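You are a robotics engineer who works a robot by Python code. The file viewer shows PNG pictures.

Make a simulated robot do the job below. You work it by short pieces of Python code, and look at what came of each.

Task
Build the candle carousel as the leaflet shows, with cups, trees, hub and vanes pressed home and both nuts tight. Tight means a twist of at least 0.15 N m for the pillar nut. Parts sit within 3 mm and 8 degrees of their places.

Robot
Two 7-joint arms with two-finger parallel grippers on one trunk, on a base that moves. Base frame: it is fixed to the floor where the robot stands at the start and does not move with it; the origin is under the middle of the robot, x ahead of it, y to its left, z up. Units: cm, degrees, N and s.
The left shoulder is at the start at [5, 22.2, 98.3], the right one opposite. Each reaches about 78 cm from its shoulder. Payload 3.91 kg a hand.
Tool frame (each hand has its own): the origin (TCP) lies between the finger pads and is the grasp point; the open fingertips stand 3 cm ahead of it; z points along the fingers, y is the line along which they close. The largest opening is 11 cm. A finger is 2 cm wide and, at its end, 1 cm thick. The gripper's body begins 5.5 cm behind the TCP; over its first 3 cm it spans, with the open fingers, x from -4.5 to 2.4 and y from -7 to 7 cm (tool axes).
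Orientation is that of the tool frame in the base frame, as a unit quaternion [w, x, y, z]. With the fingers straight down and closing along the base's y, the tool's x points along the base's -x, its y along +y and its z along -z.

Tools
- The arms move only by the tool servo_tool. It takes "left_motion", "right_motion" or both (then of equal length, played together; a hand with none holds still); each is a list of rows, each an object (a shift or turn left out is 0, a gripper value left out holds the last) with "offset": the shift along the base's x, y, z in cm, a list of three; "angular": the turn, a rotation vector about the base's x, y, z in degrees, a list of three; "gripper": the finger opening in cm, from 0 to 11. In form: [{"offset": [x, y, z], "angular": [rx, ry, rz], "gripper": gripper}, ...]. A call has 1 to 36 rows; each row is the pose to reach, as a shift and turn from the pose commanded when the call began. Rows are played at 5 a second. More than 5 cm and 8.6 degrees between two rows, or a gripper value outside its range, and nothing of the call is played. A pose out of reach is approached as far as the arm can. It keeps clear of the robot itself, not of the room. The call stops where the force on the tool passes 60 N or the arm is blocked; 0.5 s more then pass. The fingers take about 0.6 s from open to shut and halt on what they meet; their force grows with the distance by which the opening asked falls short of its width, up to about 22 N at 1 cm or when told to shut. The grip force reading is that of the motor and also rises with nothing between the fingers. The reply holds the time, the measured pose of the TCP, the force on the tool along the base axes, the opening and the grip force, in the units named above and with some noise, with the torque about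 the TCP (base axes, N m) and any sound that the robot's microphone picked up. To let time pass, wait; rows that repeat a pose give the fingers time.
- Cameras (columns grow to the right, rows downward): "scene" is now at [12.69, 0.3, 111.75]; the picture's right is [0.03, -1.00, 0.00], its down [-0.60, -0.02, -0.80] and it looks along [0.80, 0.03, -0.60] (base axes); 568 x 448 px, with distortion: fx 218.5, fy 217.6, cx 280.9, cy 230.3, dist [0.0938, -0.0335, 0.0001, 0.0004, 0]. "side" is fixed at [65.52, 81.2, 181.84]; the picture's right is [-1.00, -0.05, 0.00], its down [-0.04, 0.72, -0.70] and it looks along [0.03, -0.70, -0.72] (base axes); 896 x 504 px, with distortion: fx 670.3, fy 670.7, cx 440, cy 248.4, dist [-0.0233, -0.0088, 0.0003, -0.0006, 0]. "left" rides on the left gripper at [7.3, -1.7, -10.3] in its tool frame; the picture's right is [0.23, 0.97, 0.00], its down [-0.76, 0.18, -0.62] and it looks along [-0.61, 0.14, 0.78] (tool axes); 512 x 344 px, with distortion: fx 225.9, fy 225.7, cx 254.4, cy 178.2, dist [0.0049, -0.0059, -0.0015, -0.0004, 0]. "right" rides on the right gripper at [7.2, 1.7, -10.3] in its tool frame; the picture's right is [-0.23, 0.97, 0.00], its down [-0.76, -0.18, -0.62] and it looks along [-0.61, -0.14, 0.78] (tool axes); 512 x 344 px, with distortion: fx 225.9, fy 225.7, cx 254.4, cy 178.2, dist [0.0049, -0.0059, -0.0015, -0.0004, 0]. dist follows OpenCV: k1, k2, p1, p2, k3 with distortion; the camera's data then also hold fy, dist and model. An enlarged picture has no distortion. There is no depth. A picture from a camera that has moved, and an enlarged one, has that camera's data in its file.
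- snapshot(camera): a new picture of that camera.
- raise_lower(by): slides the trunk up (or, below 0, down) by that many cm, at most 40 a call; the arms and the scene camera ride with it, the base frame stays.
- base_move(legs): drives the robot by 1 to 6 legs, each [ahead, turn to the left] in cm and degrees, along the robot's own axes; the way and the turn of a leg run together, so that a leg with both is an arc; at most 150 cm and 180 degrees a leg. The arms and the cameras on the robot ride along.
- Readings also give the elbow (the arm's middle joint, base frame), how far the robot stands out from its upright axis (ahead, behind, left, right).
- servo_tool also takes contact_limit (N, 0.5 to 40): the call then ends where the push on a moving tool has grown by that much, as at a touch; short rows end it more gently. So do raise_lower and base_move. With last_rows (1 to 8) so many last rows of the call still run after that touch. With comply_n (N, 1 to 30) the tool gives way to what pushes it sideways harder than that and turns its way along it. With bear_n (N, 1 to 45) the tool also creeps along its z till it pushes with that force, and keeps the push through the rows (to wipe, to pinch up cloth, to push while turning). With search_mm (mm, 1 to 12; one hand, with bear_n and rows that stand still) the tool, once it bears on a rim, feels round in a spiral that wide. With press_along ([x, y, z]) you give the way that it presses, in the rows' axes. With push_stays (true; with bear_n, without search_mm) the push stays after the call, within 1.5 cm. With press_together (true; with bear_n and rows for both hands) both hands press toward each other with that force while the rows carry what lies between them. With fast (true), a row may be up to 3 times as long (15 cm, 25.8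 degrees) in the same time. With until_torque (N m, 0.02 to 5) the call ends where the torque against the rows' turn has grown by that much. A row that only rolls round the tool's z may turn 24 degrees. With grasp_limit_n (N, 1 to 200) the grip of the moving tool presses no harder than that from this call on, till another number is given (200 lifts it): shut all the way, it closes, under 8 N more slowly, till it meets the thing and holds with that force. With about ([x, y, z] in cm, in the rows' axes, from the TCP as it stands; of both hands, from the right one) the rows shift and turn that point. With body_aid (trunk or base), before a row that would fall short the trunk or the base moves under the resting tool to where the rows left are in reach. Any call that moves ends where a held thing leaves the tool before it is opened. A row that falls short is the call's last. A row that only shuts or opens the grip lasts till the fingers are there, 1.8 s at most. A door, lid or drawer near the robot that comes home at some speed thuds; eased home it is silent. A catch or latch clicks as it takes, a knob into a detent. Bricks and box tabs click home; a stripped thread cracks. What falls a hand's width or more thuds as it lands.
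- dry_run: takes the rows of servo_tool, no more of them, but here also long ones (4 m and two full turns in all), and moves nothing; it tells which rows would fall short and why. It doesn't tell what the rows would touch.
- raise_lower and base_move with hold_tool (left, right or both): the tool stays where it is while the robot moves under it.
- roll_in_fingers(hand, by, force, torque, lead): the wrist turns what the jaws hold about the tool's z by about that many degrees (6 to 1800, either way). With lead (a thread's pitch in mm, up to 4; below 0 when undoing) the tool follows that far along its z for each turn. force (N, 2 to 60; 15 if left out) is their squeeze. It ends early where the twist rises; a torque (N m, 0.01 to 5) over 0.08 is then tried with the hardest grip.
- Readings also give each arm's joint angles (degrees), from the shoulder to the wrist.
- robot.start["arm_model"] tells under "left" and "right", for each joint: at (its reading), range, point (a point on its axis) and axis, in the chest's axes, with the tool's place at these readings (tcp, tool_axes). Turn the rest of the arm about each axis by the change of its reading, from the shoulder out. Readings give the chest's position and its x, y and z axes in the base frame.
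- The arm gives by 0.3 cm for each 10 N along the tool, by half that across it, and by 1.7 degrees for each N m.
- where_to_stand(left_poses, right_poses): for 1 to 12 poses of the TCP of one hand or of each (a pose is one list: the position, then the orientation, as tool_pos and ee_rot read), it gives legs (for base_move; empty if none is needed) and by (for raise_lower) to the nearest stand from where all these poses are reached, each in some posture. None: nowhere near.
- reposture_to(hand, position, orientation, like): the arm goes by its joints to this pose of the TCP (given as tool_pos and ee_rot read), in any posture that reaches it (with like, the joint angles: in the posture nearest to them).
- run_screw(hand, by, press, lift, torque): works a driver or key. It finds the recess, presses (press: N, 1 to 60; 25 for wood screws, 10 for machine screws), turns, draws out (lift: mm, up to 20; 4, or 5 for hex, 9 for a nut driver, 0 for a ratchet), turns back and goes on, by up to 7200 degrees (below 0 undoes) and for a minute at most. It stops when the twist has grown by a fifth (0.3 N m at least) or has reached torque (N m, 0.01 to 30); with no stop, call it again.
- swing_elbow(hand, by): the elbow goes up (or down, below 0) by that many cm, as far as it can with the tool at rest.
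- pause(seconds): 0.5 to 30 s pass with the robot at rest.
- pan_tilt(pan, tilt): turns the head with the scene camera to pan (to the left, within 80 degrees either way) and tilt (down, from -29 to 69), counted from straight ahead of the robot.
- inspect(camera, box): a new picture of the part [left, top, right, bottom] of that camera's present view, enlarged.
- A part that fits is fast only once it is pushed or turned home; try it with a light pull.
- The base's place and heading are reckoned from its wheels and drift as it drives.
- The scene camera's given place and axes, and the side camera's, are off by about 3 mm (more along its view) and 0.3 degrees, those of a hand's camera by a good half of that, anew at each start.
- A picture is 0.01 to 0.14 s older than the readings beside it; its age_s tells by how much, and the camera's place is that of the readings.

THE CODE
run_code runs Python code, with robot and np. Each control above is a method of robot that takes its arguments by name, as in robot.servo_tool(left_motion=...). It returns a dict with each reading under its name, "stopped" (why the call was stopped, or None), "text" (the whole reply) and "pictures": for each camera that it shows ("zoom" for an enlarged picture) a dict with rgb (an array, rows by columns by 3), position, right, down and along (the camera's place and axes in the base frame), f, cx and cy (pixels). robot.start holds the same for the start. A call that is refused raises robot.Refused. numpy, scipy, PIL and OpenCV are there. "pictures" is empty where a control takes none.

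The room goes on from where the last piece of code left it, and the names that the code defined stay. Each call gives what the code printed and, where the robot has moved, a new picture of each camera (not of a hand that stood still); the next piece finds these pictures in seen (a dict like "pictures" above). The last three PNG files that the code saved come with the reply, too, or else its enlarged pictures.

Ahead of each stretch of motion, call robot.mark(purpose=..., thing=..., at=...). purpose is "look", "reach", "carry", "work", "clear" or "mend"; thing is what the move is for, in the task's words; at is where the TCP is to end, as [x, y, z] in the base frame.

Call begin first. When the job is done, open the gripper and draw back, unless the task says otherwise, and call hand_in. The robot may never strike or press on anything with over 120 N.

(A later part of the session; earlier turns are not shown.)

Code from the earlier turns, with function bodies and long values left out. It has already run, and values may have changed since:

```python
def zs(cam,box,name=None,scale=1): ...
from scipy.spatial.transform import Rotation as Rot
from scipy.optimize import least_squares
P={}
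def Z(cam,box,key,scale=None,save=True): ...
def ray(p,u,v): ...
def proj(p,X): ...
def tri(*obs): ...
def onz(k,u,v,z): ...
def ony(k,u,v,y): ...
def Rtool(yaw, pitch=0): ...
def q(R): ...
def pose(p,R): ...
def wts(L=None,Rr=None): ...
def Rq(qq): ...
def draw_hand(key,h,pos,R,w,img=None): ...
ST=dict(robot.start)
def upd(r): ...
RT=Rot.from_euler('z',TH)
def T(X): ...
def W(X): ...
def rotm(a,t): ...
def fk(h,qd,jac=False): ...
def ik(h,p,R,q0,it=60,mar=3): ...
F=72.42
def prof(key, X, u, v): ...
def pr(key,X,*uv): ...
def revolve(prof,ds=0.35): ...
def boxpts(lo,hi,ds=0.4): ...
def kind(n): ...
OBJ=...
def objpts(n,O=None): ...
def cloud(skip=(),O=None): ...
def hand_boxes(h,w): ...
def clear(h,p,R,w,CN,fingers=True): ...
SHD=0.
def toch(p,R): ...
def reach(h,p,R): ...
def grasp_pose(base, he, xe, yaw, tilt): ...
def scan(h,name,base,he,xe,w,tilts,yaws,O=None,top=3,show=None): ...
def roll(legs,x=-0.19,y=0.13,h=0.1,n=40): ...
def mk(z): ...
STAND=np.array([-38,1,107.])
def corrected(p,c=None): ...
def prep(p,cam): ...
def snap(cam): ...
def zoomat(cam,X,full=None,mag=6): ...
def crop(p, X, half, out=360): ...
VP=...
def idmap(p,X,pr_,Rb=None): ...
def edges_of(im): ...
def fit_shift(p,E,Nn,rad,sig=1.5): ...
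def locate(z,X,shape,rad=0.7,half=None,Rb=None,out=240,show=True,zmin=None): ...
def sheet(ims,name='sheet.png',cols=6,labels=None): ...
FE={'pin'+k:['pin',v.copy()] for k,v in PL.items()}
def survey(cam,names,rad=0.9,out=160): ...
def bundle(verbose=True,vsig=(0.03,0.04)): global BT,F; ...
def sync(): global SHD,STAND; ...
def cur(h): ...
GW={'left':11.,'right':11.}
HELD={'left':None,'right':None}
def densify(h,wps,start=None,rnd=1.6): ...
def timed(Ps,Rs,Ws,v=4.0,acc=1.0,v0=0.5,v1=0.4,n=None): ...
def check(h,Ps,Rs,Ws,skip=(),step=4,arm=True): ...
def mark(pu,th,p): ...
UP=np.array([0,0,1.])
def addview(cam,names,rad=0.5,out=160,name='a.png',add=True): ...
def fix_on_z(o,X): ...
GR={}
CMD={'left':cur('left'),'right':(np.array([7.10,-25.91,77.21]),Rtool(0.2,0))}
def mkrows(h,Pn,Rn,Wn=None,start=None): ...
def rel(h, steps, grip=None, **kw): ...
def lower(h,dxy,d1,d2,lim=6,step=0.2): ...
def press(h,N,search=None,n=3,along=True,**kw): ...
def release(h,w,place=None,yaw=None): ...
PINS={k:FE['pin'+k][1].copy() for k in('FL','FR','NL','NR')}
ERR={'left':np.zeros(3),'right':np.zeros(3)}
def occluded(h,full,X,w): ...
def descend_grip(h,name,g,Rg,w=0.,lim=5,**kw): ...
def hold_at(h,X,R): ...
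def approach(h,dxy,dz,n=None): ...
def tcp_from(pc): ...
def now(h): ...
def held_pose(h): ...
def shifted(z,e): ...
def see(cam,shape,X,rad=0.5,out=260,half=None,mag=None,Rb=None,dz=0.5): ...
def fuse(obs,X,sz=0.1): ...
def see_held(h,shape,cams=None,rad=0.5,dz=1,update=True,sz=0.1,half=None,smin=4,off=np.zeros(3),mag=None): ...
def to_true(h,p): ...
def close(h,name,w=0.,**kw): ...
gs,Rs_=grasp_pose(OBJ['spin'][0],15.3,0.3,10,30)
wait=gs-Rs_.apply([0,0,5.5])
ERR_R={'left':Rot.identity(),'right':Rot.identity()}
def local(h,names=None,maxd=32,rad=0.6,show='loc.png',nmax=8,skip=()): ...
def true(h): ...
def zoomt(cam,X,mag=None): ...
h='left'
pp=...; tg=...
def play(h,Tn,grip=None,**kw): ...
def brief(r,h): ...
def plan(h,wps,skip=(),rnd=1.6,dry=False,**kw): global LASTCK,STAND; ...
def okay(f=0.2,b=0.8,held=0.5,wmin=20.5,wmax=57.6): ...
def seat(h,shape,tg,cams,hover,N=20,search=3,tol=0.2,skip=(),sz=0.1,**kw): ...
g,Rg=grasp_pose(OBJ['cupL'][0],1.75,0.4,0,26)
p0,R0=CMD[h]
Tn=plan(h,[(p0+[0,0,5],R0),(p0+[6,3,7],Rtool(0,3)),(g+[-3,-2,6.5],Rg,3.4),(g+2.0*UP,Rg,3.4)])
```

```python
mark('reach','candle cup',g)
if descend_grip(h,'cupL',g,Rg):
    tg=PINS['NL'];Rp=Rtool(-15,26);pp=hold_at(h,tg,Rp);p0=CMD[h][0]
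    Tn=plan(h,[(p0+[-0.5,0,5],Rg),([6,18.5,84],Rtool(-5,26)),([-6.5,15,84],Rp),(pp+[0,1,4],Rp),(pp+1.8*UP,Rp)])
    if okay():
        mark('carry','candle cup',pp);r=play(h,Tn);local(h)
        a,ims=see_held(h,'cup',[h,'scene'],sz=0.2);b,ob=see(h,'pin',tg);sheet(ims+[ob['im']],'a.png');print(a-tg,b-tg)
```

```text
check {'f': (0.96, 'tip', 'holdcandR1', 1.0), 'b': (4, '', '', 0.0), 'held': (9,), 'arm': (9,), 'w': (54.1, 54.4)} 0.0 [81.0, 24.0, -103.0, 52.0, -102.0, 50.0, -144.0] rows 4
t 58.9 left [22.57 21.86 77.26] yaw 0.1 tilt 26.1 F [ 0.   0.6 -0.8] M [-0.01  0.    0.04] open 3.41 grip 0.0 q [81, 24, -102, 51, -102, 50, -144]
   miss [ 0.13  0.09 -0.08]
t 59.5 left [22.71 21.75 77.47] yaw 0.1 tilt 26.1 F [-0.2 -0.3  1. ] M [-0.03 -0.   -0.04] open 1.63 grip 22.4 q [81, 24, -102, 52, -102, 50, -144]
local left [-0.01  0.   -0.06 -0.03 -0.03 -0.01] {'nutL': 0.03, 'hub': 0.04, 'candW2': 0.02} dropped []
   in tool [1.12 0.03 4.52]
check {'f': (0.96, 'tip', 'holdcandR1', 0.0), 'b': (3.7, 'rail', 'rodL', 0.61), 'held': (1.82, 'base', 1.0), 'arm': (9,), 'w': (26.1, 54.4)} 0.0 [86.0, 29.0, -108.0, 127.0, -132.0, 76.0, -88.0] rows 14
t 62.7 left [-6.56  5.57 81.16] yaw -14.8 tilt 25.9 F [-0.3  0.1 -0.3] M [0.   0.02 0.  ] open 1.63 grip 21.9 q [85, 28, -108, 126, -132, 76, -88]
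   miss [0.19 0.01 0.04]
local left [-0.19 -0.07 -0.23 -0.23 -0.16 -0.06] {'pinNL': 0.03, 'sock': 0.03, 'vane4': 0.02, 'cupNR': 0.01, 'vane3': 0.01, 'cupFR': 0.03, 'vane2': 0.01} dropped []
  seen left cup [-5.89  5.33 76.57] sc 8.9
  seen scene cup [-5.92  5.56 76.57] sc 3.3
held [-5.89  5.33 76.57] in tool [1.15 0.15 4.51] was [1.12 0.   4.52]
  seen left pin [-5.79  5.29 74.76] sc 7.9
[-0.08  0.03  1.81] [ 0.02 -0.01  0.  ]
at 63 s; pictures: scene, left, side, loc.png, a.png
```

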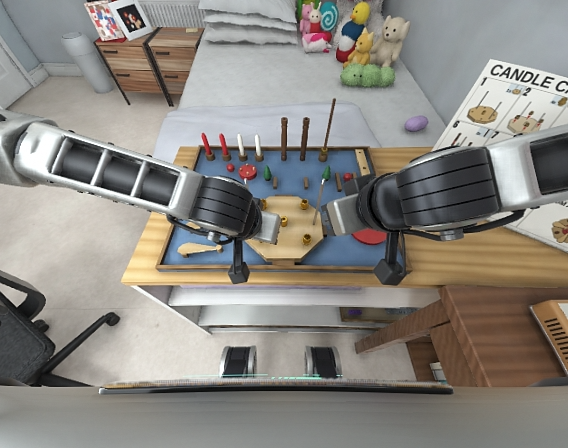

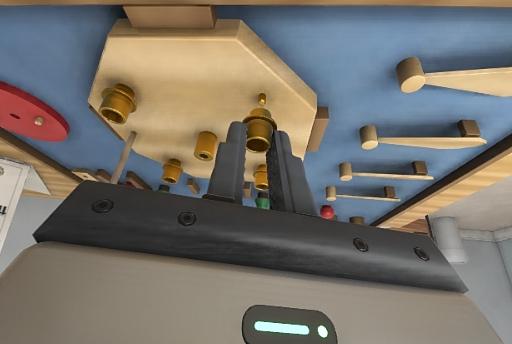

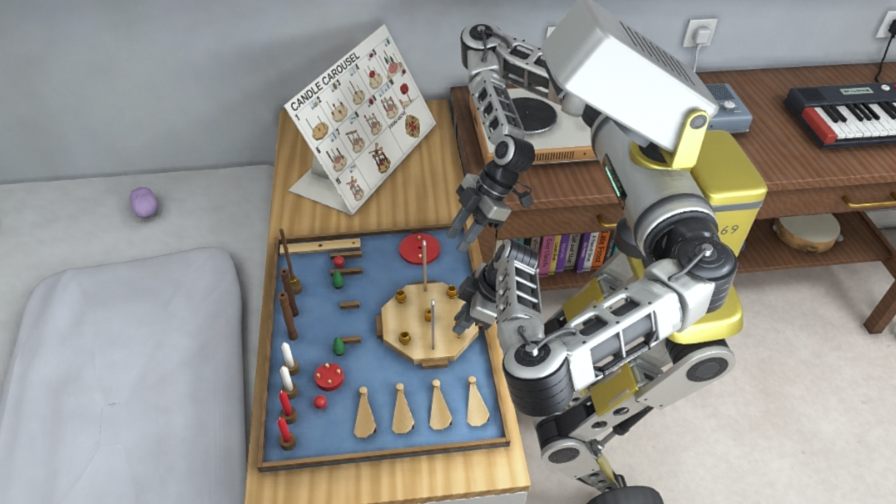

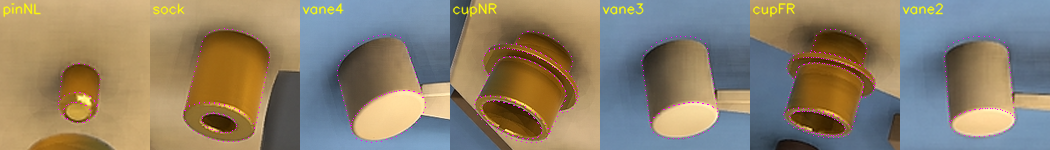

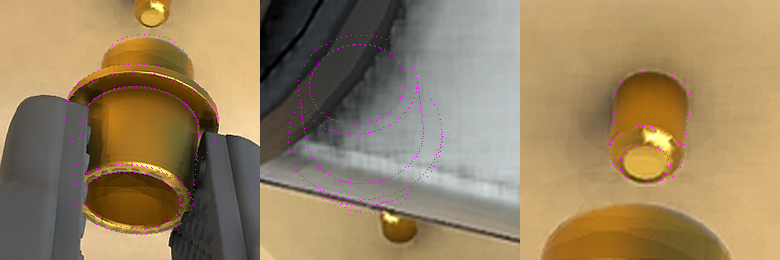

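```python
FE.pop('pinNL');mark('work','candle cup',pp)
r=seat(h,'cup',tg,[h],0.85,N=16)
```

```text
t 63.5 left [-6.51  5.44 80.08] yaw -14.8 tilt 25.8 F [ 0.1  0.1 -1.4] M [ 0.01 -0.01  0.  ] open 1.63 grip 22.4 q [84, 28, -109, 125, -134, 75, -88]
   miss [ 0.15 -0.09 -0.08]
local left [-0.16 -0.1  -0.3  -0.06  0.   -0.  ] {'sock': 0.04, 'vane4': 0.02, 'cupNR': 0.02, 'vane3': 0.01, 'vane2': 0.01} dropped []
  seen left cup [-5.65  5.29 75.42] sc 8.1
held [-5.65  5.29 75.42] in tool [1.15 0.15 4.51] was [1.15 0.15 4.51]
offset [ 0.16 -0.02  0.66]
t 65.8 left [-6.61  5.38 79.35] yaw -15.1 tilt 26.7 F [-0.3  1.   0.5] M [-0.01  0.02  0.01] open 1.6 grip 22.2 q [83, 28, -110, 125, -137, 75, -87]
   >> the left tool went since the first touch: [-0.07, 0.01, -0.09] | heard: snap | stopped in row 3 (left hand): it sank and bears again, or is held from two sides; the commanded pose is now the measured one
   foot [-5.8   5.23 74.55]
local left [-0.1  -0.08 -0.21 -0.12 -0.05  0.07] {'sock': 0.04, 'vane4': 0.03, 'cupNR': 0.02, 'vane3': 0.0, 'vane2': 0.02} dropped []
  seen left cup [-5.73  5.24 74.65] sc 7.8
held [-5.73  5.24 74.65] in tool [1.15 0.15 4.51] was [1.15 0.15 4.51]
after [ 0.08 -0.06 -0.11]
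at 66 s; pictures: scene, left, side, a.png
```

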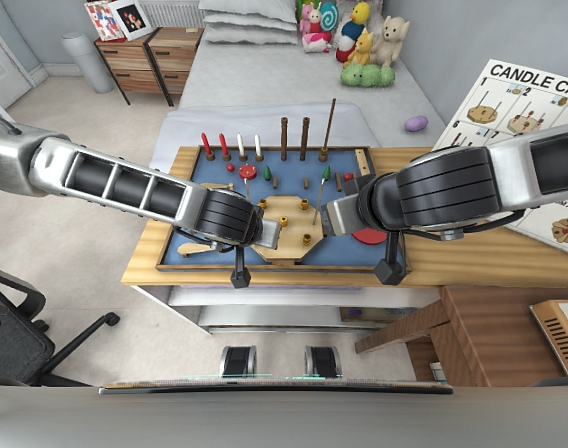

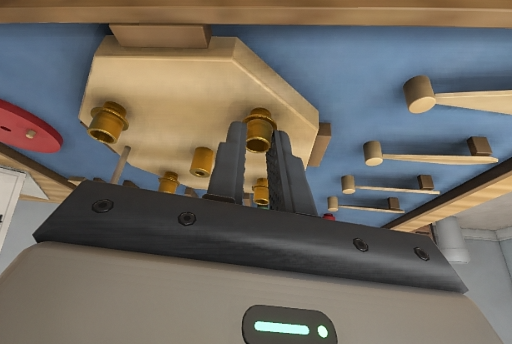

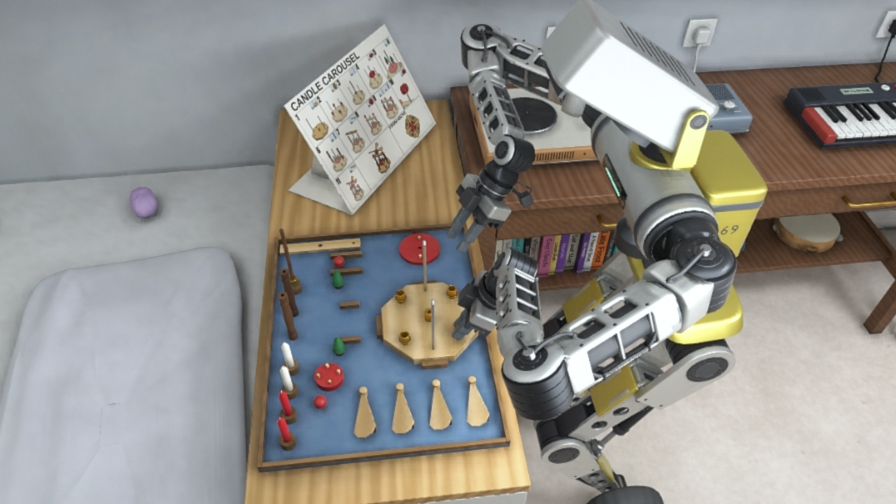

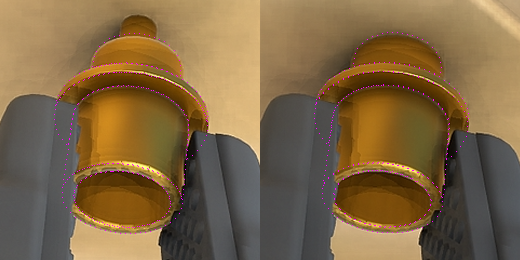

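```python
mark('clear','candle cup',[-4,20,93]);release(h,3.4,PINS['NL']);FE['cupNL']=['cup',PINS['NL'].copy()]
p0,R0=CMD[h]
Tn=plan(h,[(p0+[-1,0.3,3.5],R0),(p0+[-0.5,8,8],Rtool(-25,28)),([-3,21,93],Rtool(-40,35),4)])
if okay(): r=play(h,Tn)
h='right';p0,R0=CMD[h];gs,Rs_=grasp_pose(OBJ['spin'][0],15.3,0.3,10,30);wait=gs-Rs_.apply([0,0,4.5])
Tn=plan(h,[([-5,-17,92],Rtool(18,31)),([6,-17.5,95.5],Rs_),(wait,Rs_,3.2)],dry=True)
if okay():
    mark('reach','spindle',gs);r=play(h,Tn);local(h,maxd=40);print(true(h)[0]-wait)
```

```text
t 66.3 left [-6.61  5.38 79.35] yaw -15.1 tilt 26.6 F [ 0.4 -0.3 -0.7] M [ 0.    0.03 -0.01] open 3.4 grip 0.1 q [83, 28, -110, 125, -137, 75, -87]
check {'f': (0.47, 'tip', 'cupL', 0.0), 'b': (4, '', '', 0.0), 'held': (9,), 'arm': (9,), 'w': (24.4, 30.5)} 0.0 [105.0, 74.0, -106.0, 132.0, -100.0, 53.0, -159.0] rows 9
t 68.5 left [-3.09 21.03 92.95] yaw -39.8 tilt 34.8 F [0.  0.2 0. ] M [-0.   -0.02  0.  ] open 4.02 grip 0.0 q [103, 74, -104, 132, -100, 54, -159]
   miss [-0.09  0.03 -0.05]
check {'f': (2.36, 'tip', 'spin', 1.0), 'b': (4, '', '', 0.0), 'held': (9,), 'arm': (9,), 'w': (22.1, 53.0)} 0.0 [98.0, 21.0, -101.0, 59.0, -94.0, 61.0, -149.0] rows 13
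dry: every row is in reach
t 71.4 right [ 23.62 -13.54  94.49] yaw 10.2 tilt 29.8 F [-0.   0.4 -0.2] M [-0.03 -0.04  0.02] open 3.21 grip 0.1 q [98, 21, -100, 58, -94, 61, -150]
   miss [ 0.   -0.22 -0.12]
local right [ 0.09 -0.09 -0.03  0.01 -0.03 -0.06] {'spin': 0.01, 'pilR': 0.01, 'pilL': 0.01} dropped []
[-0.04 -0.24 -0.05]
at 71 s; pictures: scene, right, left, side, loc.png
```

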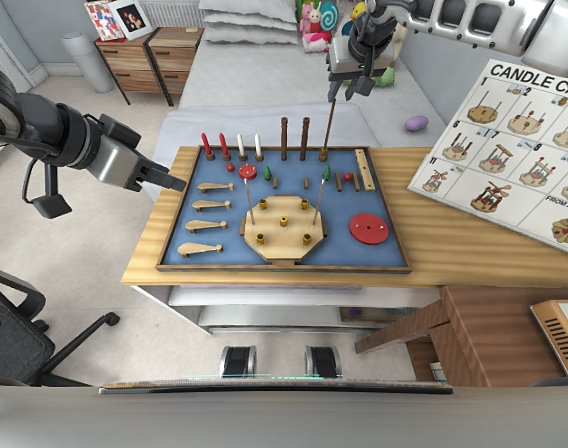

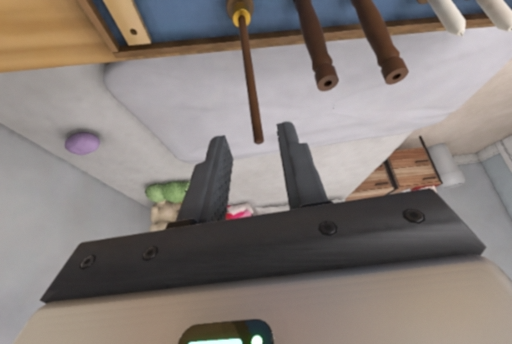

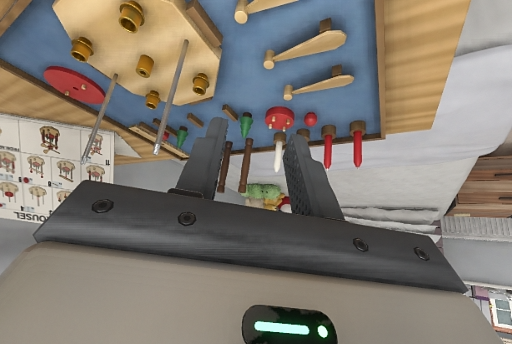

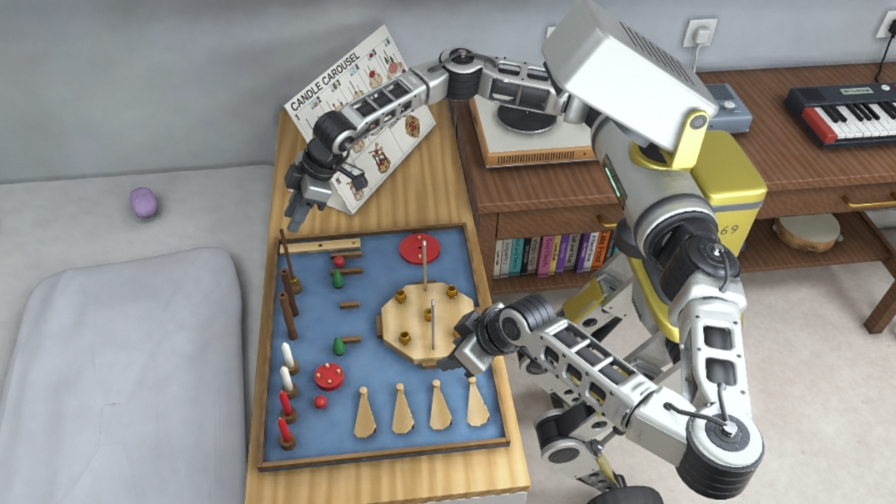

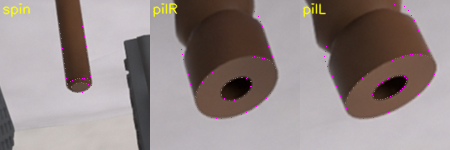

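```python
t=to_true(h,gs);Tn=plan(h,[(t,Rs_)],skip=('spin',),v=1.5);r=play(h,Tn)
close(h,'spin');p0=CMD[h][0]
Tn=plan(h,[(p0+3.5*UP,Rs_)],v=1.2,skip=('holdspin',));mark('carry','spindle',p0+3.5*UP)
tg=FE['sock'][1].copy();Rp=Rtool(20,30);pp=hold_at(h,tg,Rp)
Tn=plan(h,[(p0+7.5*UP,Rs_),(pp+[10,-3,8],Rp),(pp+[0.5,0,6.5],Rp),(pp+4.2*UP,Rp)],skip=('holdspin',),rnd=1.2,v=3.5,acc=0.6)
if okay():
    mark('carry','spindle',pp);r=play(h,Tn);local(h,maxd=40);X,Rb=held_pose(h);print(X,Rb.as_rotvec(degrees=True))
    ims=[crop(zoomt(c,X+1.5*UP),X+1.0*UP,3.5,400)['rgb'] for c in('right','side','left','scene')];sheet(ims,'a.png')
```

```text
check {'f': (3.57, 'tip', 'pilR', 1.0), 'b': (4, '', '', 0.0), 'held': (9,), 'arm': (9,), 'w': (53.0, 55.3)} 0.0 [93.0, 16.0, -100.0, 47.0, -94.0, 57.0, -154.0] rows 4
t 72.6 right [ 25.79 -12.85  90.78] yaw 10.1 tilt 29.9 F [ 0.1 -0.4 -0.6] M [-0.01  0.   -0.04] open 3.21 grip 0.1 q [93, 16, -100, 47, -94, 57, -155]
   miss [-0.09 -0.16  0.02]
t 73.5 right [ 25.8  -12.9   90.81] yaw 10.0 tilt 30.0 F [ 1.2 -0.4  1.2] M [-0.19 -0.06 -0.02] open 0.67 grip 21.8 q [93, 16, -100, 47, -94, 57, -154]
local right [ 0.03  0.04  0.01  0.03 -0.   -0.03] {'pilR': 0.01, 'pilL': 0.01} dropped []
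   in tool [ 7.93  0.03 16.34]
check {'f': (4, '', '', 0.0), 'b': (4, '', '', 0.0), 'held': (3.64, 'rim', 0.22), 'arm': (9,), 'w': (55.2, 55.3)} 0.01 [96.0, 15.0, -99.0, 47.0, -93.0, 61.0, -155.0] rows 4
check {'f': (4, '', '', 0.0), 'b': (4, '', '', 0.0), 'held': (1.9, 'sock', 1.0), 'arm': (9,), 'w': (33.3, 55.4)} 0.0 [111.0, 25.0, -100.0, 119.0, -104.0, 72.0, -101.0] rows 16
t 77.7 right [-1.85 -0.43 97.06] yaw 19.9 tilt 29.7 F [-0.5  0.1 -0.6] M [0.03 0.01 0.03] open 0.66 grip 21.8 q [111, 25, -100, 119, -104, 72, -101]
   miss [-0.09  0.02  0.01]
local right [-0.09  0.1  -0.1  -0.07 -0.28 -0.  ] {'rodR': 0.0, 'rodL': 0.04, 'cupFR': 0.02, 'cupFL': 0.05, 'vane2': 0.01} dropped []
[-0.79 -0.03 78.91] [0.13 0.08 9.99]
at 78 s; pictures: scene, right, side, loc.png, a.png
```

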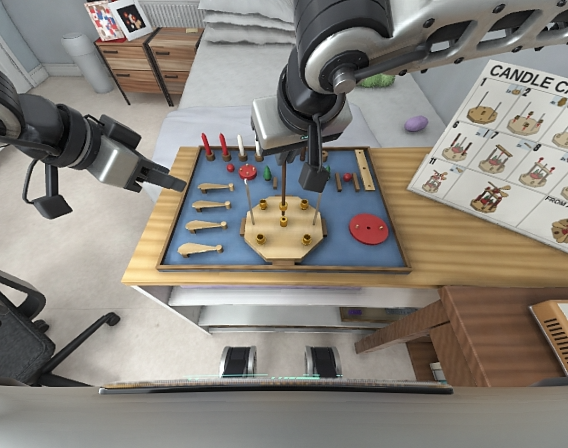

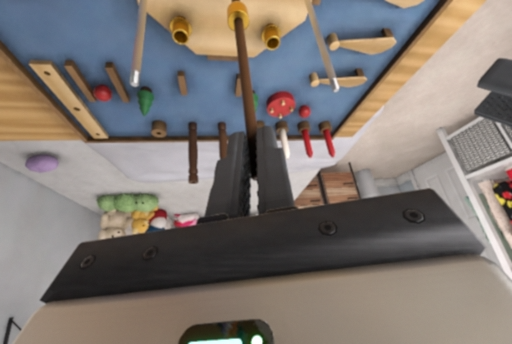

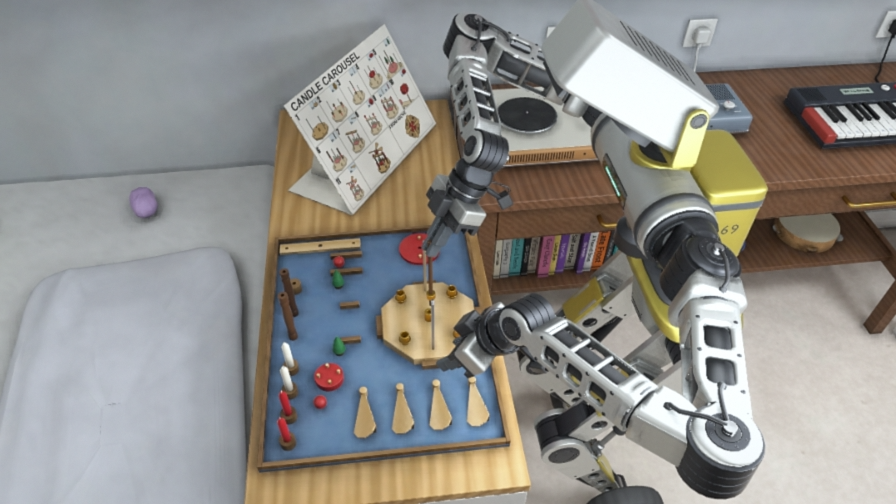

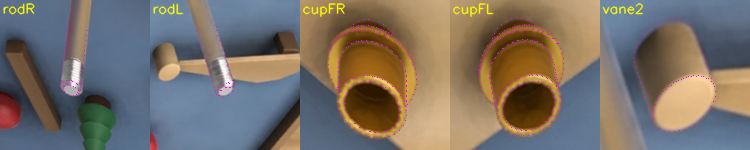

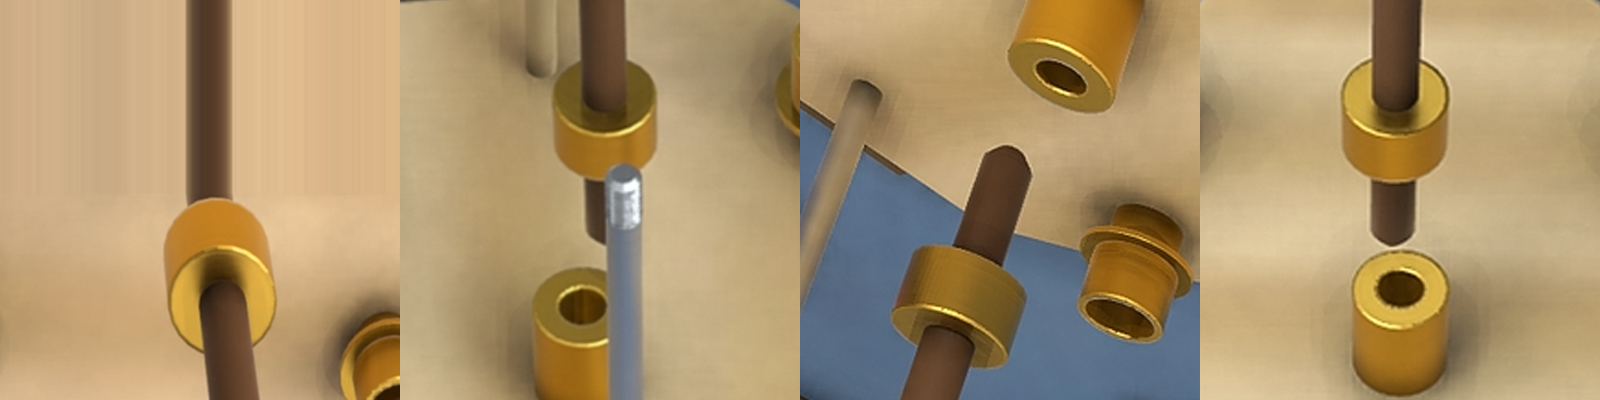

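```python
VP['collar']=[(0.37,1.0),(0.37,2.5),(0.9,2.5),(0.9,3.72),(0.37,3.72)]
VP['tip']=[(0.05,0),(0.37,0.35),(0.37,2.5),(0.9,2.5),(0.9,3.72),(0.37,3.72)]
local('left',maxd=40,show=None)
a,ims=see_held(h,'tip',['side','scene','left'],sz=0.5,dz=2);print(a-tg)
for c in('side','scene','left'):
    b,ob=see(c,'sock',tg);print(b-tg)
sheet(ims,'a.png')
p,R=true(h);top=p+R.apply([-0.4,0,1.8]);print('lean',np.degrees((top-a)[:2]/(top-a)[2]))
```

```text
local left [-0.14  0.06 -0.02 -0.    0.09 -0.06] {'vane2': 0.01, 'cupFL': 0.05, 'vane1': 0.01, 'sock': 0.06, 'cupNR': 0.02} dropped ['rodL']
  seen side tip [-0.91 -0.06 78.91] sc 7.5
  seen scene tip [-0.74  0.09 78.91] sc 9.7
  seen left tip [-0.71 -0.42 78.91] sc 8.7
held [-0.92  0.09 79.16] in tool [ 7.87  0.15 16.08] was [ 7.93  0.   16.34]
[-0.38  0.1   4.42]
  seen side sock [-0.46 -0.09 74.74] sc 7.6
[ 0.08 -0.08  0.  ]
  seen scene sock [-0.52 -0.04 74.74] sc 11.2
[ 0.02 -0.03  0.  ]
  seen left sock [-0.49 -0.09 74.74] sc 10.9
[ 0.04 -0.08  0.  ]
lean [ 0.11 -0.27]
at 78 s; pictures: a.png
```

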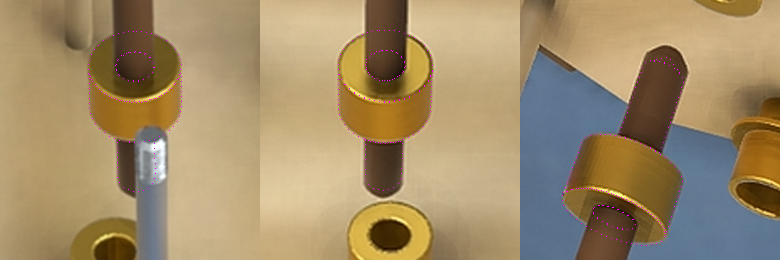

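```python
tg=tg+[0.05,-0.07,0];mark('carry','spindle',hold_at(h,tg,Rp))
approach(h,(tg-a)[:2],1.75)
a,ims=see_held(h,'tip',['side','scene','left'],sz=0.3,dz=2);d=a-tg;print(d)
if np.linalg.norm(d[:2])<0.2:
    r=lower(h,-d*0.7,0.3,2.9,lim=4,step=0.3)
    a,i2=see_held(h,'collar',['side','scene','left'],sz=0.3,dz=2);ims+=i2;print(a-tg)
sheet(ims,'a.png')
```

```text
t 78.9 right [-1.48 -0.77 95.37] yaw 19.9 tilt 29.7 F [-0.7 -0.3 -0.4] M [ 0.01 -0.02  0.01] open 0.66 grip 22.0 q [109, 25, -102, 119, -107, 71, -101]
   miss [-0.15 -0.14  0.07]
  seen side tip [-0.43 -0.1  77.41] sc 7.1
  seen scene tip [-0.48 -0.13 77.41] sc 9.4
  seen left tip [-0.45 -0.22 77.41] sc 8.8
held [-0.46 -0.14 77.41] in tool [ 7.86  0.19 16.08] was [ 7.87  0.15 16.08]
[ 0.02 -0.06  2.67]
t 81.8 right [-1.48 -0.7  92.75] yaw 19.9 tilt 29.8 F [1.  0.4 1. ] M [ 0.   -0.05 -0.01] open 0.66 grip 22.1 q [106, 24, -104, 119, -111, 69, -99]
   >> stopped in row 12 (right hand): the force on the tool changed by as much as was asked; the commanded pose now lies on the row's line, as far along as the tool got
   miss [-0.15 -0.11  0.65]
  seen side collar [-0.47 -0.03 74.89] sc 5.7
  seen scene collar [-0.5  -0.07 74.89] sc 8.8
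  seen left collar [-0.49 -0.09 74.89] sc 7.8
held [-0.48 -0.07 74.87] in tool [ 7.95  0.12 16.05] was [ 7.86  0.19 16.08]
[-0.    0.01  0.14]
at 82 s; pictures: scene, right, side, a.png
```

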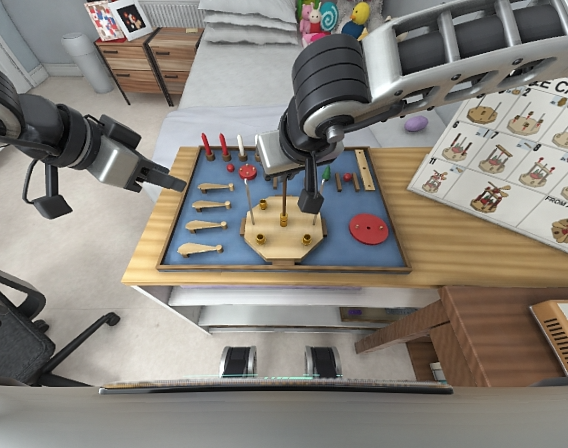

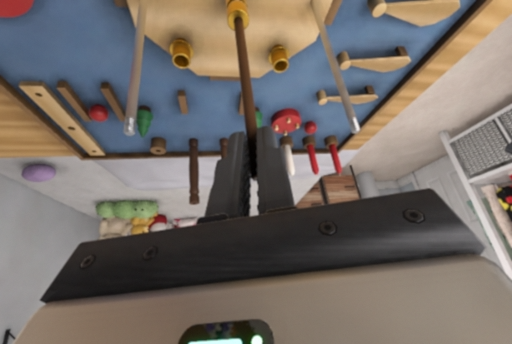

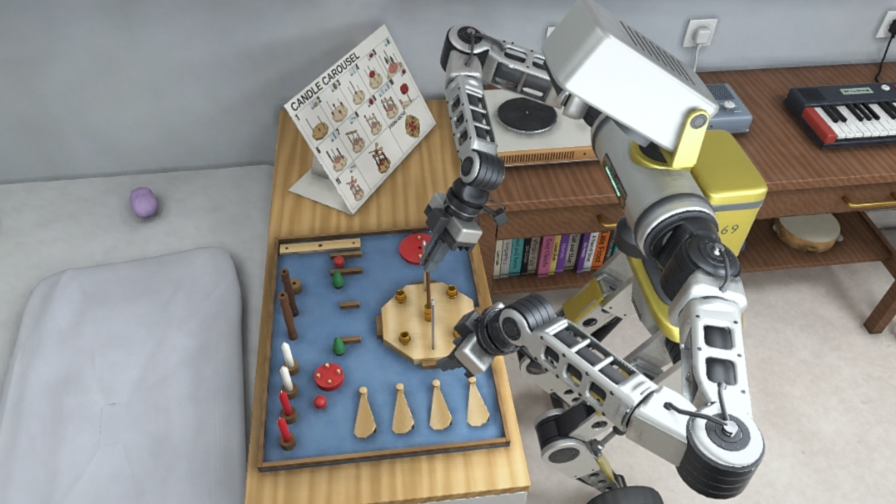

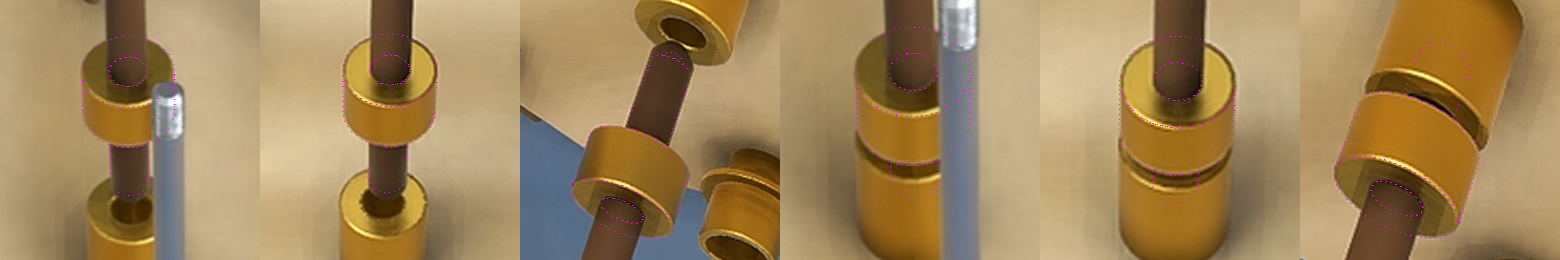

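```python
CEN=tg.copy();SPB=np.array([CEN[0],CEN[1],74.87])
mark('clear','spindle',CMD[h][0]+[-2,-1,3]);release(h,3.0,SPB)
p0,R0=CMD[h];g,Rg=grasp_pose(OBJ['disc'][0]+[0,0.15,0],0.24,0.75,0,40)
Tn=plan(h,[(p0-R0.apply([0,0,4]),R0),([-3.5,-12,96],Rtool(10,35),7),([-3,-21,90],Rg,9.8),(g+2.0*UP,Rg,9.8)],dry=True)
if okay():
    mark('reach','red disc',g);r=play(h,Tn);local(h,maxd=40);print(true(h)[0]-g)
    obs=[see(c,'spintop',SPB+18.1*UP,0.9)[1] for c in('side','scene','left')];top=fuse(obs,SPB+18.1*UP,0.5);print('top',top,top-SPB)
    b,ob=see(h,'disc',OBJ['disc'][0],mag=1.5,out=520);print(b-OBJ['disc'][0]);sheet([o['im'] for o in obs],'a.png');sheet([ob['im']],'b.png')
```

```text
t 82.4 right [-1.49 -0.71 92.73] yaw 19.9 tilt 29.8 F [ 0.2 -0.   0.2] M [-0.01  0.   -0.01] open 2.96 grip 0.0 q [106, 24, -104, 119, -111, 69, -99]
check {'f': (0.67, 'tip', 'spin', 0.08), 'b': (4, '', '', 0.0), 'held': (9,), 'arm': (9,), 'w': (23.4, 33.1)} 0.0 [85.0, 57.0, -124.0, 129.0, -163.0, 63.0, -79.0] rows 13
dry: every row is in reach
t 85.5 right [ -1.95 -21.13  77.6 ] yaw 0.3 tilt 39.8 F [-0.1  0.2  0.3] M [-0.    0.04  0.  ] open 9.73 grip 0.1 q [84, 57, -123, 128, -163, 63, -80]
   miss [ 0.03  0.08 -0.09]
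local right [-0.23  0.07 -0.13  0.2   0.09 -0.04] {'disc': 0.03, 'cupFR': 0.04, 'nutR': 0.03, 'treeR': 0.05} dropped []
[-0.17  0.11  1.83]
  seen side spintop [-0.22  0.47 92.97] sc 7.6
  seen scene spintop [-0.48  0.3  92.97] sc 8.6
  seen left spintop [-1.17  2.1  92.97] sc 10.1
top [-0.25  0.26 92.68] [ 0.24  0.34 17.81]
  seen right disc [ -0.86 -21.41  72.67] sc 6.7
[-0.23 -0.05  0.  ]
at 85 s; pictures: scene, right, side, loc.png, a.png, b.png
```

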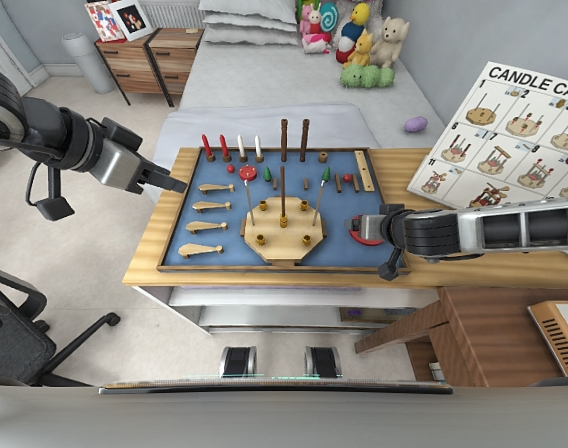

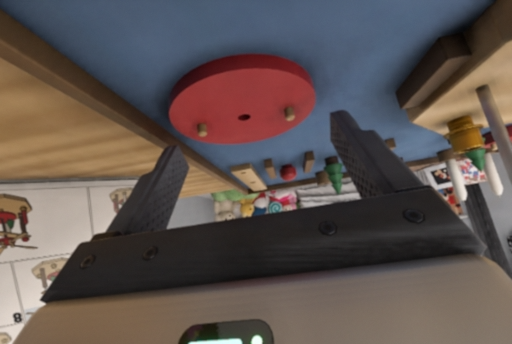

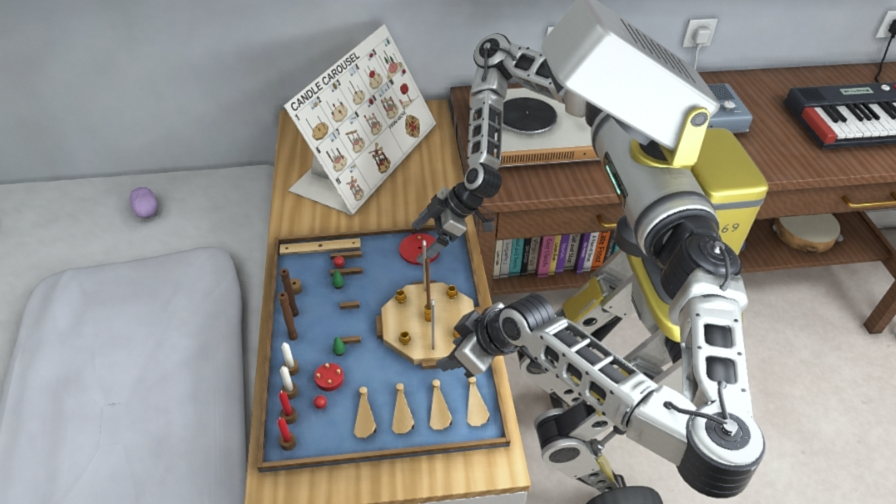

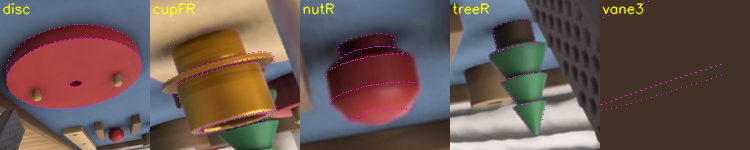

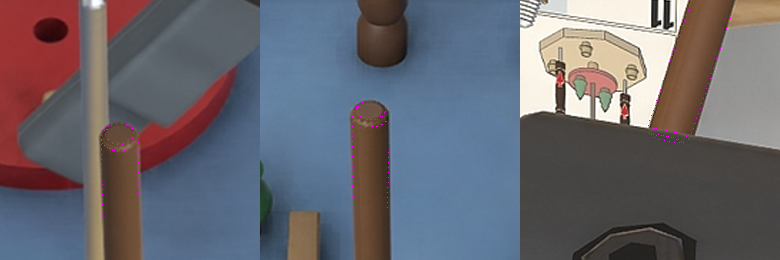

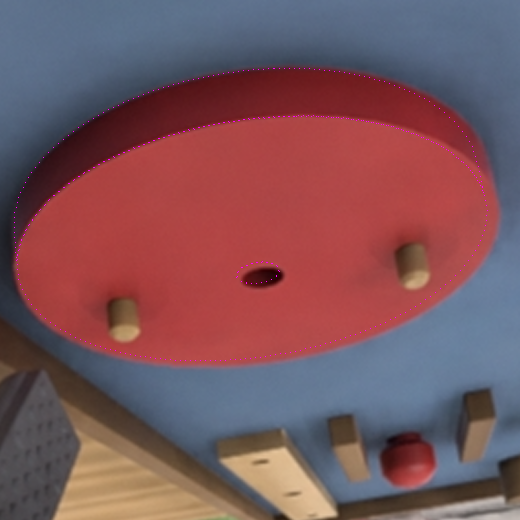

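```python
top=fuse(obs[:2],SPB+18.1*UP,0.5);print('top',top,top-SPB)
t=to_true(h,g);p0=CMD[h][0];mid=np.r_[t[:2],p0[2]-0.5]
Tn=plan(h,[(mid,Rg),(t,Rg)],rnd=0.2,skip=('disc',),v=0.4,v0=0.3,v1=0.2);r=play(h,Tn,contact_limit=4)
local(h,maxd=40,show=None);p,R=true(h);print(p-g,'lowest corner over floor',(p+R.apply([1,0,3]))[2]-F)
z=zoomat('side',OBJ['disc'][0],mag=6);P['tmp']=crop(z,OBJ['disc'][0]+UP,6,600);ims=[draw_hand('tmp',h,p,R,9.75)]
ims.append(crop(zoomt(h,OBJ['disc'][0],mag=1.3),OBJ['disc'][0]+UP,7,600)['rgb']);sheet(ims,'a.png')
```

```text
top [-0.25  0.29 92.78] [ 0.24  0.37 17.91]
check {'f': (0.31, 'tip', 'rim', 0.8), 'b': (4, '', '', 0.0), 'held': (9,), 'arm': (9,), 'w': (29.3, 30.5)} 0.33 [72.0, 58.0, -111.0, 125.0, -164.0, 63.0, -86.0] rows 5
t 87.1 right [ -1.71 -21.23  75.96] yaw 0.3 tilt 39.4 F [-0.  -0.6  0.4] M [ 0.   -0.03 -0.01] open 9.73 grip 0.0 q [72, 59, -110, 126, -163, 64, -88]
   miss [0.11 0.09 0.11]
local right [-0.05  0.02 -0.1   0.24  0.2   0.02] {'disc': 0.02, 'cupFR': 0.05, 'nutR': 0.02, 'treeR': 0.04} dropped []
[ 0.15 -0.16  0.24] lowest corner over floor 0.30799160018932525
at 87 s; pictures: scene, right, side, a.png
```

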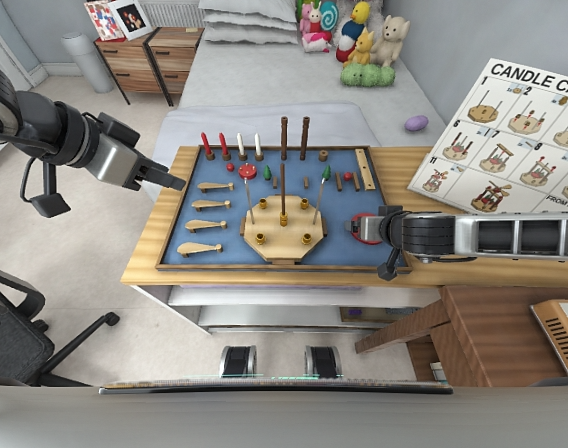

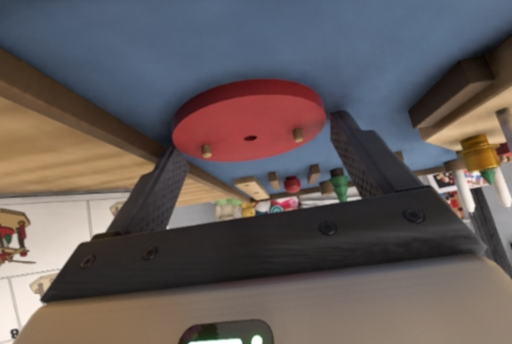

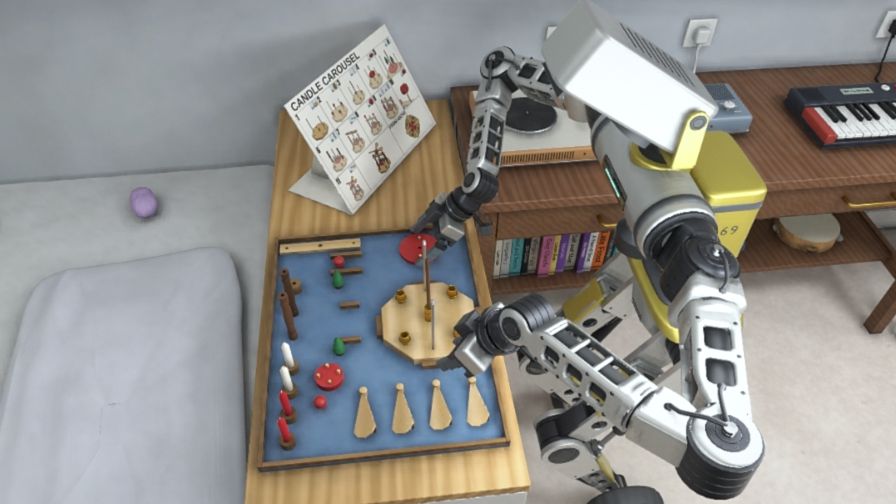

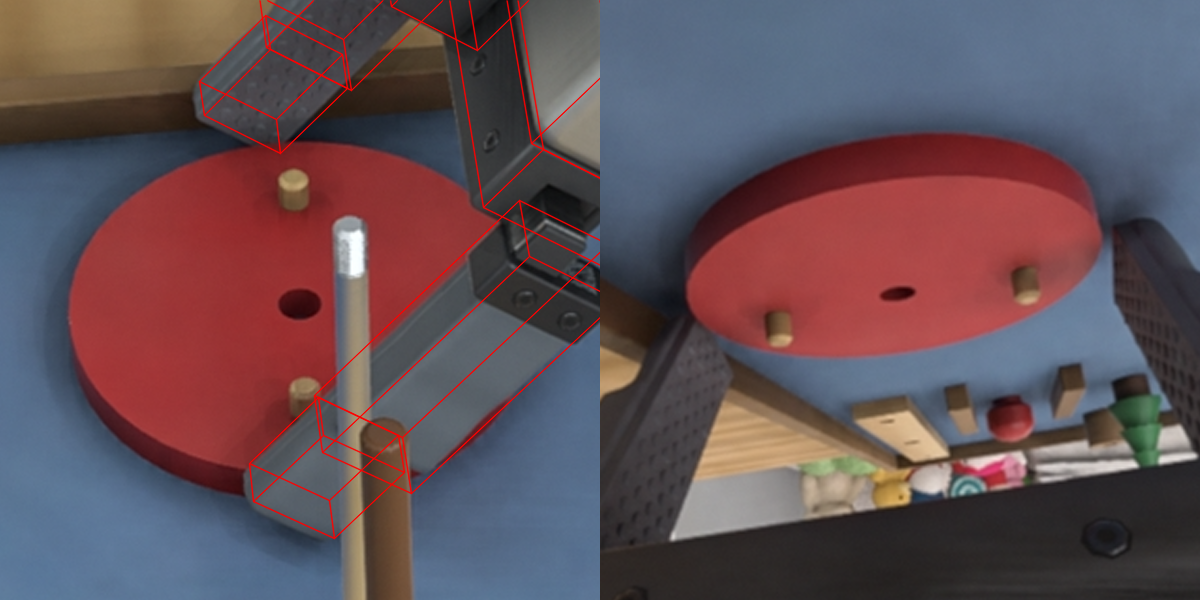

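```python
r=rel(h,[[-0.1,0.03,-0.12],[-0.15,0.05,-0.25]],contact_limit=3)
local(h,maxd=40,show=None);p,R=true(h);print(p-g,'lowest corner over floor',(p+R.apply([1,0,3]))[2]-F)
OBJ['disc'][1]=-3.2
r=close(h,'disc')
p,R=true(h);z=zoomat('side',OBJ['disc'][0],mag=6);P['tmp']=crop(z,OBJ['disc'][0]+UP,6,500);ims=[P['tmp']['rgb']]
a,i2=see_held(h,'disc',[h],mag=1.5,update=False);sheet(ims+i2,'a.png')
```

```text
t 87.4 right [ -1.69 -21.22  75.97] yaw 0.3 tilt 39.4 F [ 0.9  0.4 -0.2] M [ 0.01 -0.    0.  ] open 9.73 grip 0.1 q [72, 59, -110, 126, -163, 64, -88]
   >> right hand out of reach, approached as far as the arm can: row 1 (row 1: joint 5 at its end (1 is at the shoulder); short by 0.4 cm and 1.0 degrees)
   miss [0.27 0.05 0.37]
local right [-0.02  0.08 -0.1   0.22  0.21 -0.11] {'disc': 0.02, 'cupFR': 0.04, 'nutR': 0.01, 'treeR': 0.04} dropped []
[ 0.18 -0.1   0.24] lowest corner over floor 0.3033792944362972
t 88.4 right [ -1.69 -21.21  75.95] yaw 0.3 tilt 39.4 F [-0.2  0.  -0.8] M [0.   0.02 0.02] open 9.07 grip 21.8 q [72, 59, -110, 126, -163, 64, -88]
local right [-0.05  0.05 -0.05  0.19  0.22 -0.01] {'cupFR': 0.02, 'nutR': 0.02} dropped []
   in tool [ 1.16 -0.01  3.3 ]
  seen right disc [ -0.51 -21.33  72.67] sc 9.6
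held [ -0.54 -21.33  72.67] in tool [1.09 0.02 3.35] was [1.16 0.   3.3 ]
at 88 s; pictures: scene, right, side, a.png
```

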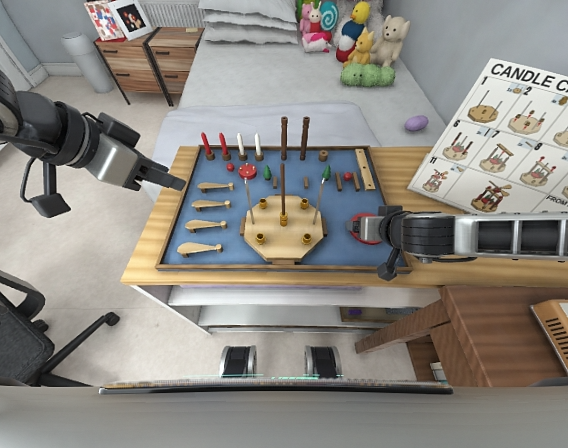

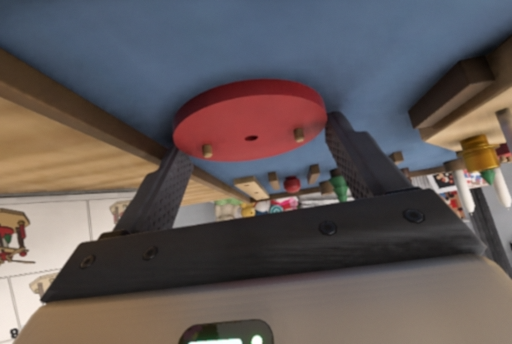

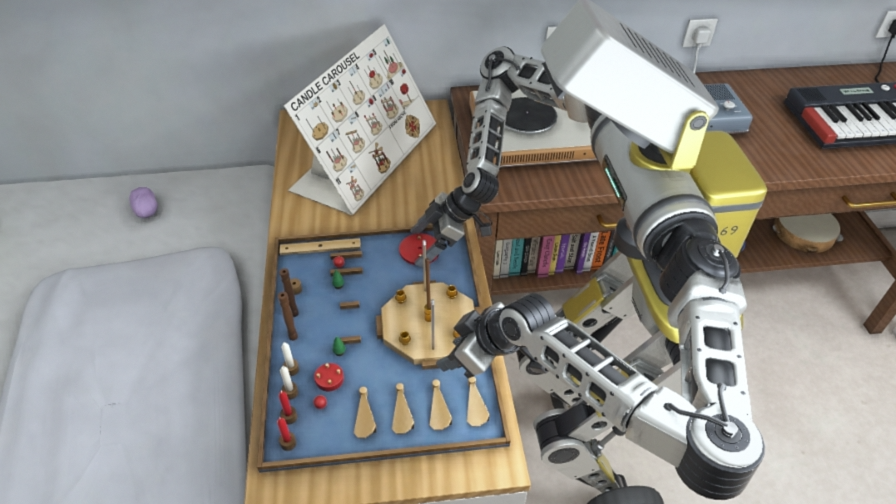

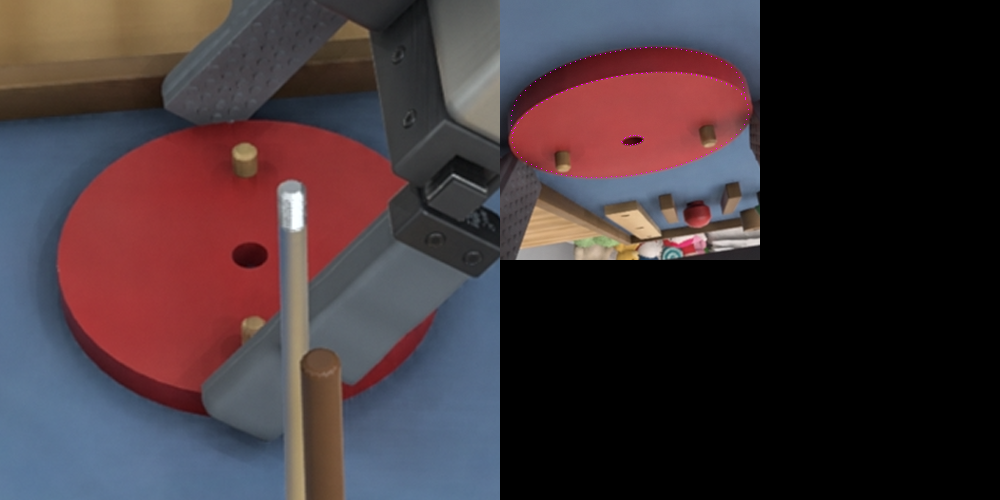

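```python
GR[h]=np.array([1.1,0,3.33])
Rp=Rtool(5,39.5);DB=SPB+3.72*UP;p0,R0=CMD[h];pp=hold_at(h,np.r_[top[:2],top[2]+1.3],Rp);pe=hold_at(h,DB,Rp)
wps=[(p0+[0.3,0.1,4],R0),(np.r_[p0[0]+1,-19,pp[2]-1],Rtool(3,39.5)),(pp+[0.3,-7,1.2],Rp),(pp+[0,-1,0.8],Rp),(pp,Rp)]
Tn=plan(h,wps+[(pe,Rp)],dry=True,skip=('spin',))
for z in (0,4,8,14):
    print(z,clear(h,pe+z*UP,Rp,9.07,cloud(skip=('disc',))),ik(h,*toch(pe+z*UP,Rp),[90,35,-112,128,-140,90,-80],mar=0)[:2])
Tn=plan(h,wps,v=3,acc=0.5)
```

```text
check {'f': (0.77, 'tip', 'rim', 0.0), 'b': (2.82, 'rail', 'rodR', 0.96), 'held': (1.54, 'sock', 1.0), 'arm': (9,), 'w': (25.5, 34.1)} 0.0 [84.0, 17.0, -109.0, 117.0, -144.0, 83.0, -74.0] rows 17
dry: every row is in reach
0 ((1.16, 'finger', 'rodR'), (1.44, 'box', 'spin')) (array([  83.23,   17.52, -107.83,  116.76, -144.51,   83.5 ,  -74.99]), 0.0026644674677289513)
4 ((1.16, 'finger', 'rodR'), (1.56, 'box', 'spin')) (array([  87.66,   18.36, -103.91,  119.52, -138.49,   85.91,  -76.74]), 0.0032762775160721284)
8 ((1.16, 'finger', 'rodR'), (3.72, 'rail', 'spin')) (array([  92.11,   19.04,  -99.7 ,  121.19, -132.1 ,   88.01,  -78.67]), 0.008538377546272773)
14 ((3.7, 'tip', 'rodR'), (4, '', '')) (array([  98.77,   19.75,  -93.22,  121.51, -122.26,   90.69,  -82.07]), 0.000175840916704765)
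check {'f': (0.77, 'tip', 'rim', 0.0), 'b': (4, '', '', 0.0), 'held': (1.09, 'spin', 1.0), 'arm': (9,), 'w': (25.5, 32.7)} 0.0 [100.0, 19.0, -92.0, 120.0, -120.0, 91.0, -83.0] rows 18
at 88 s; pictures: scene, side
```

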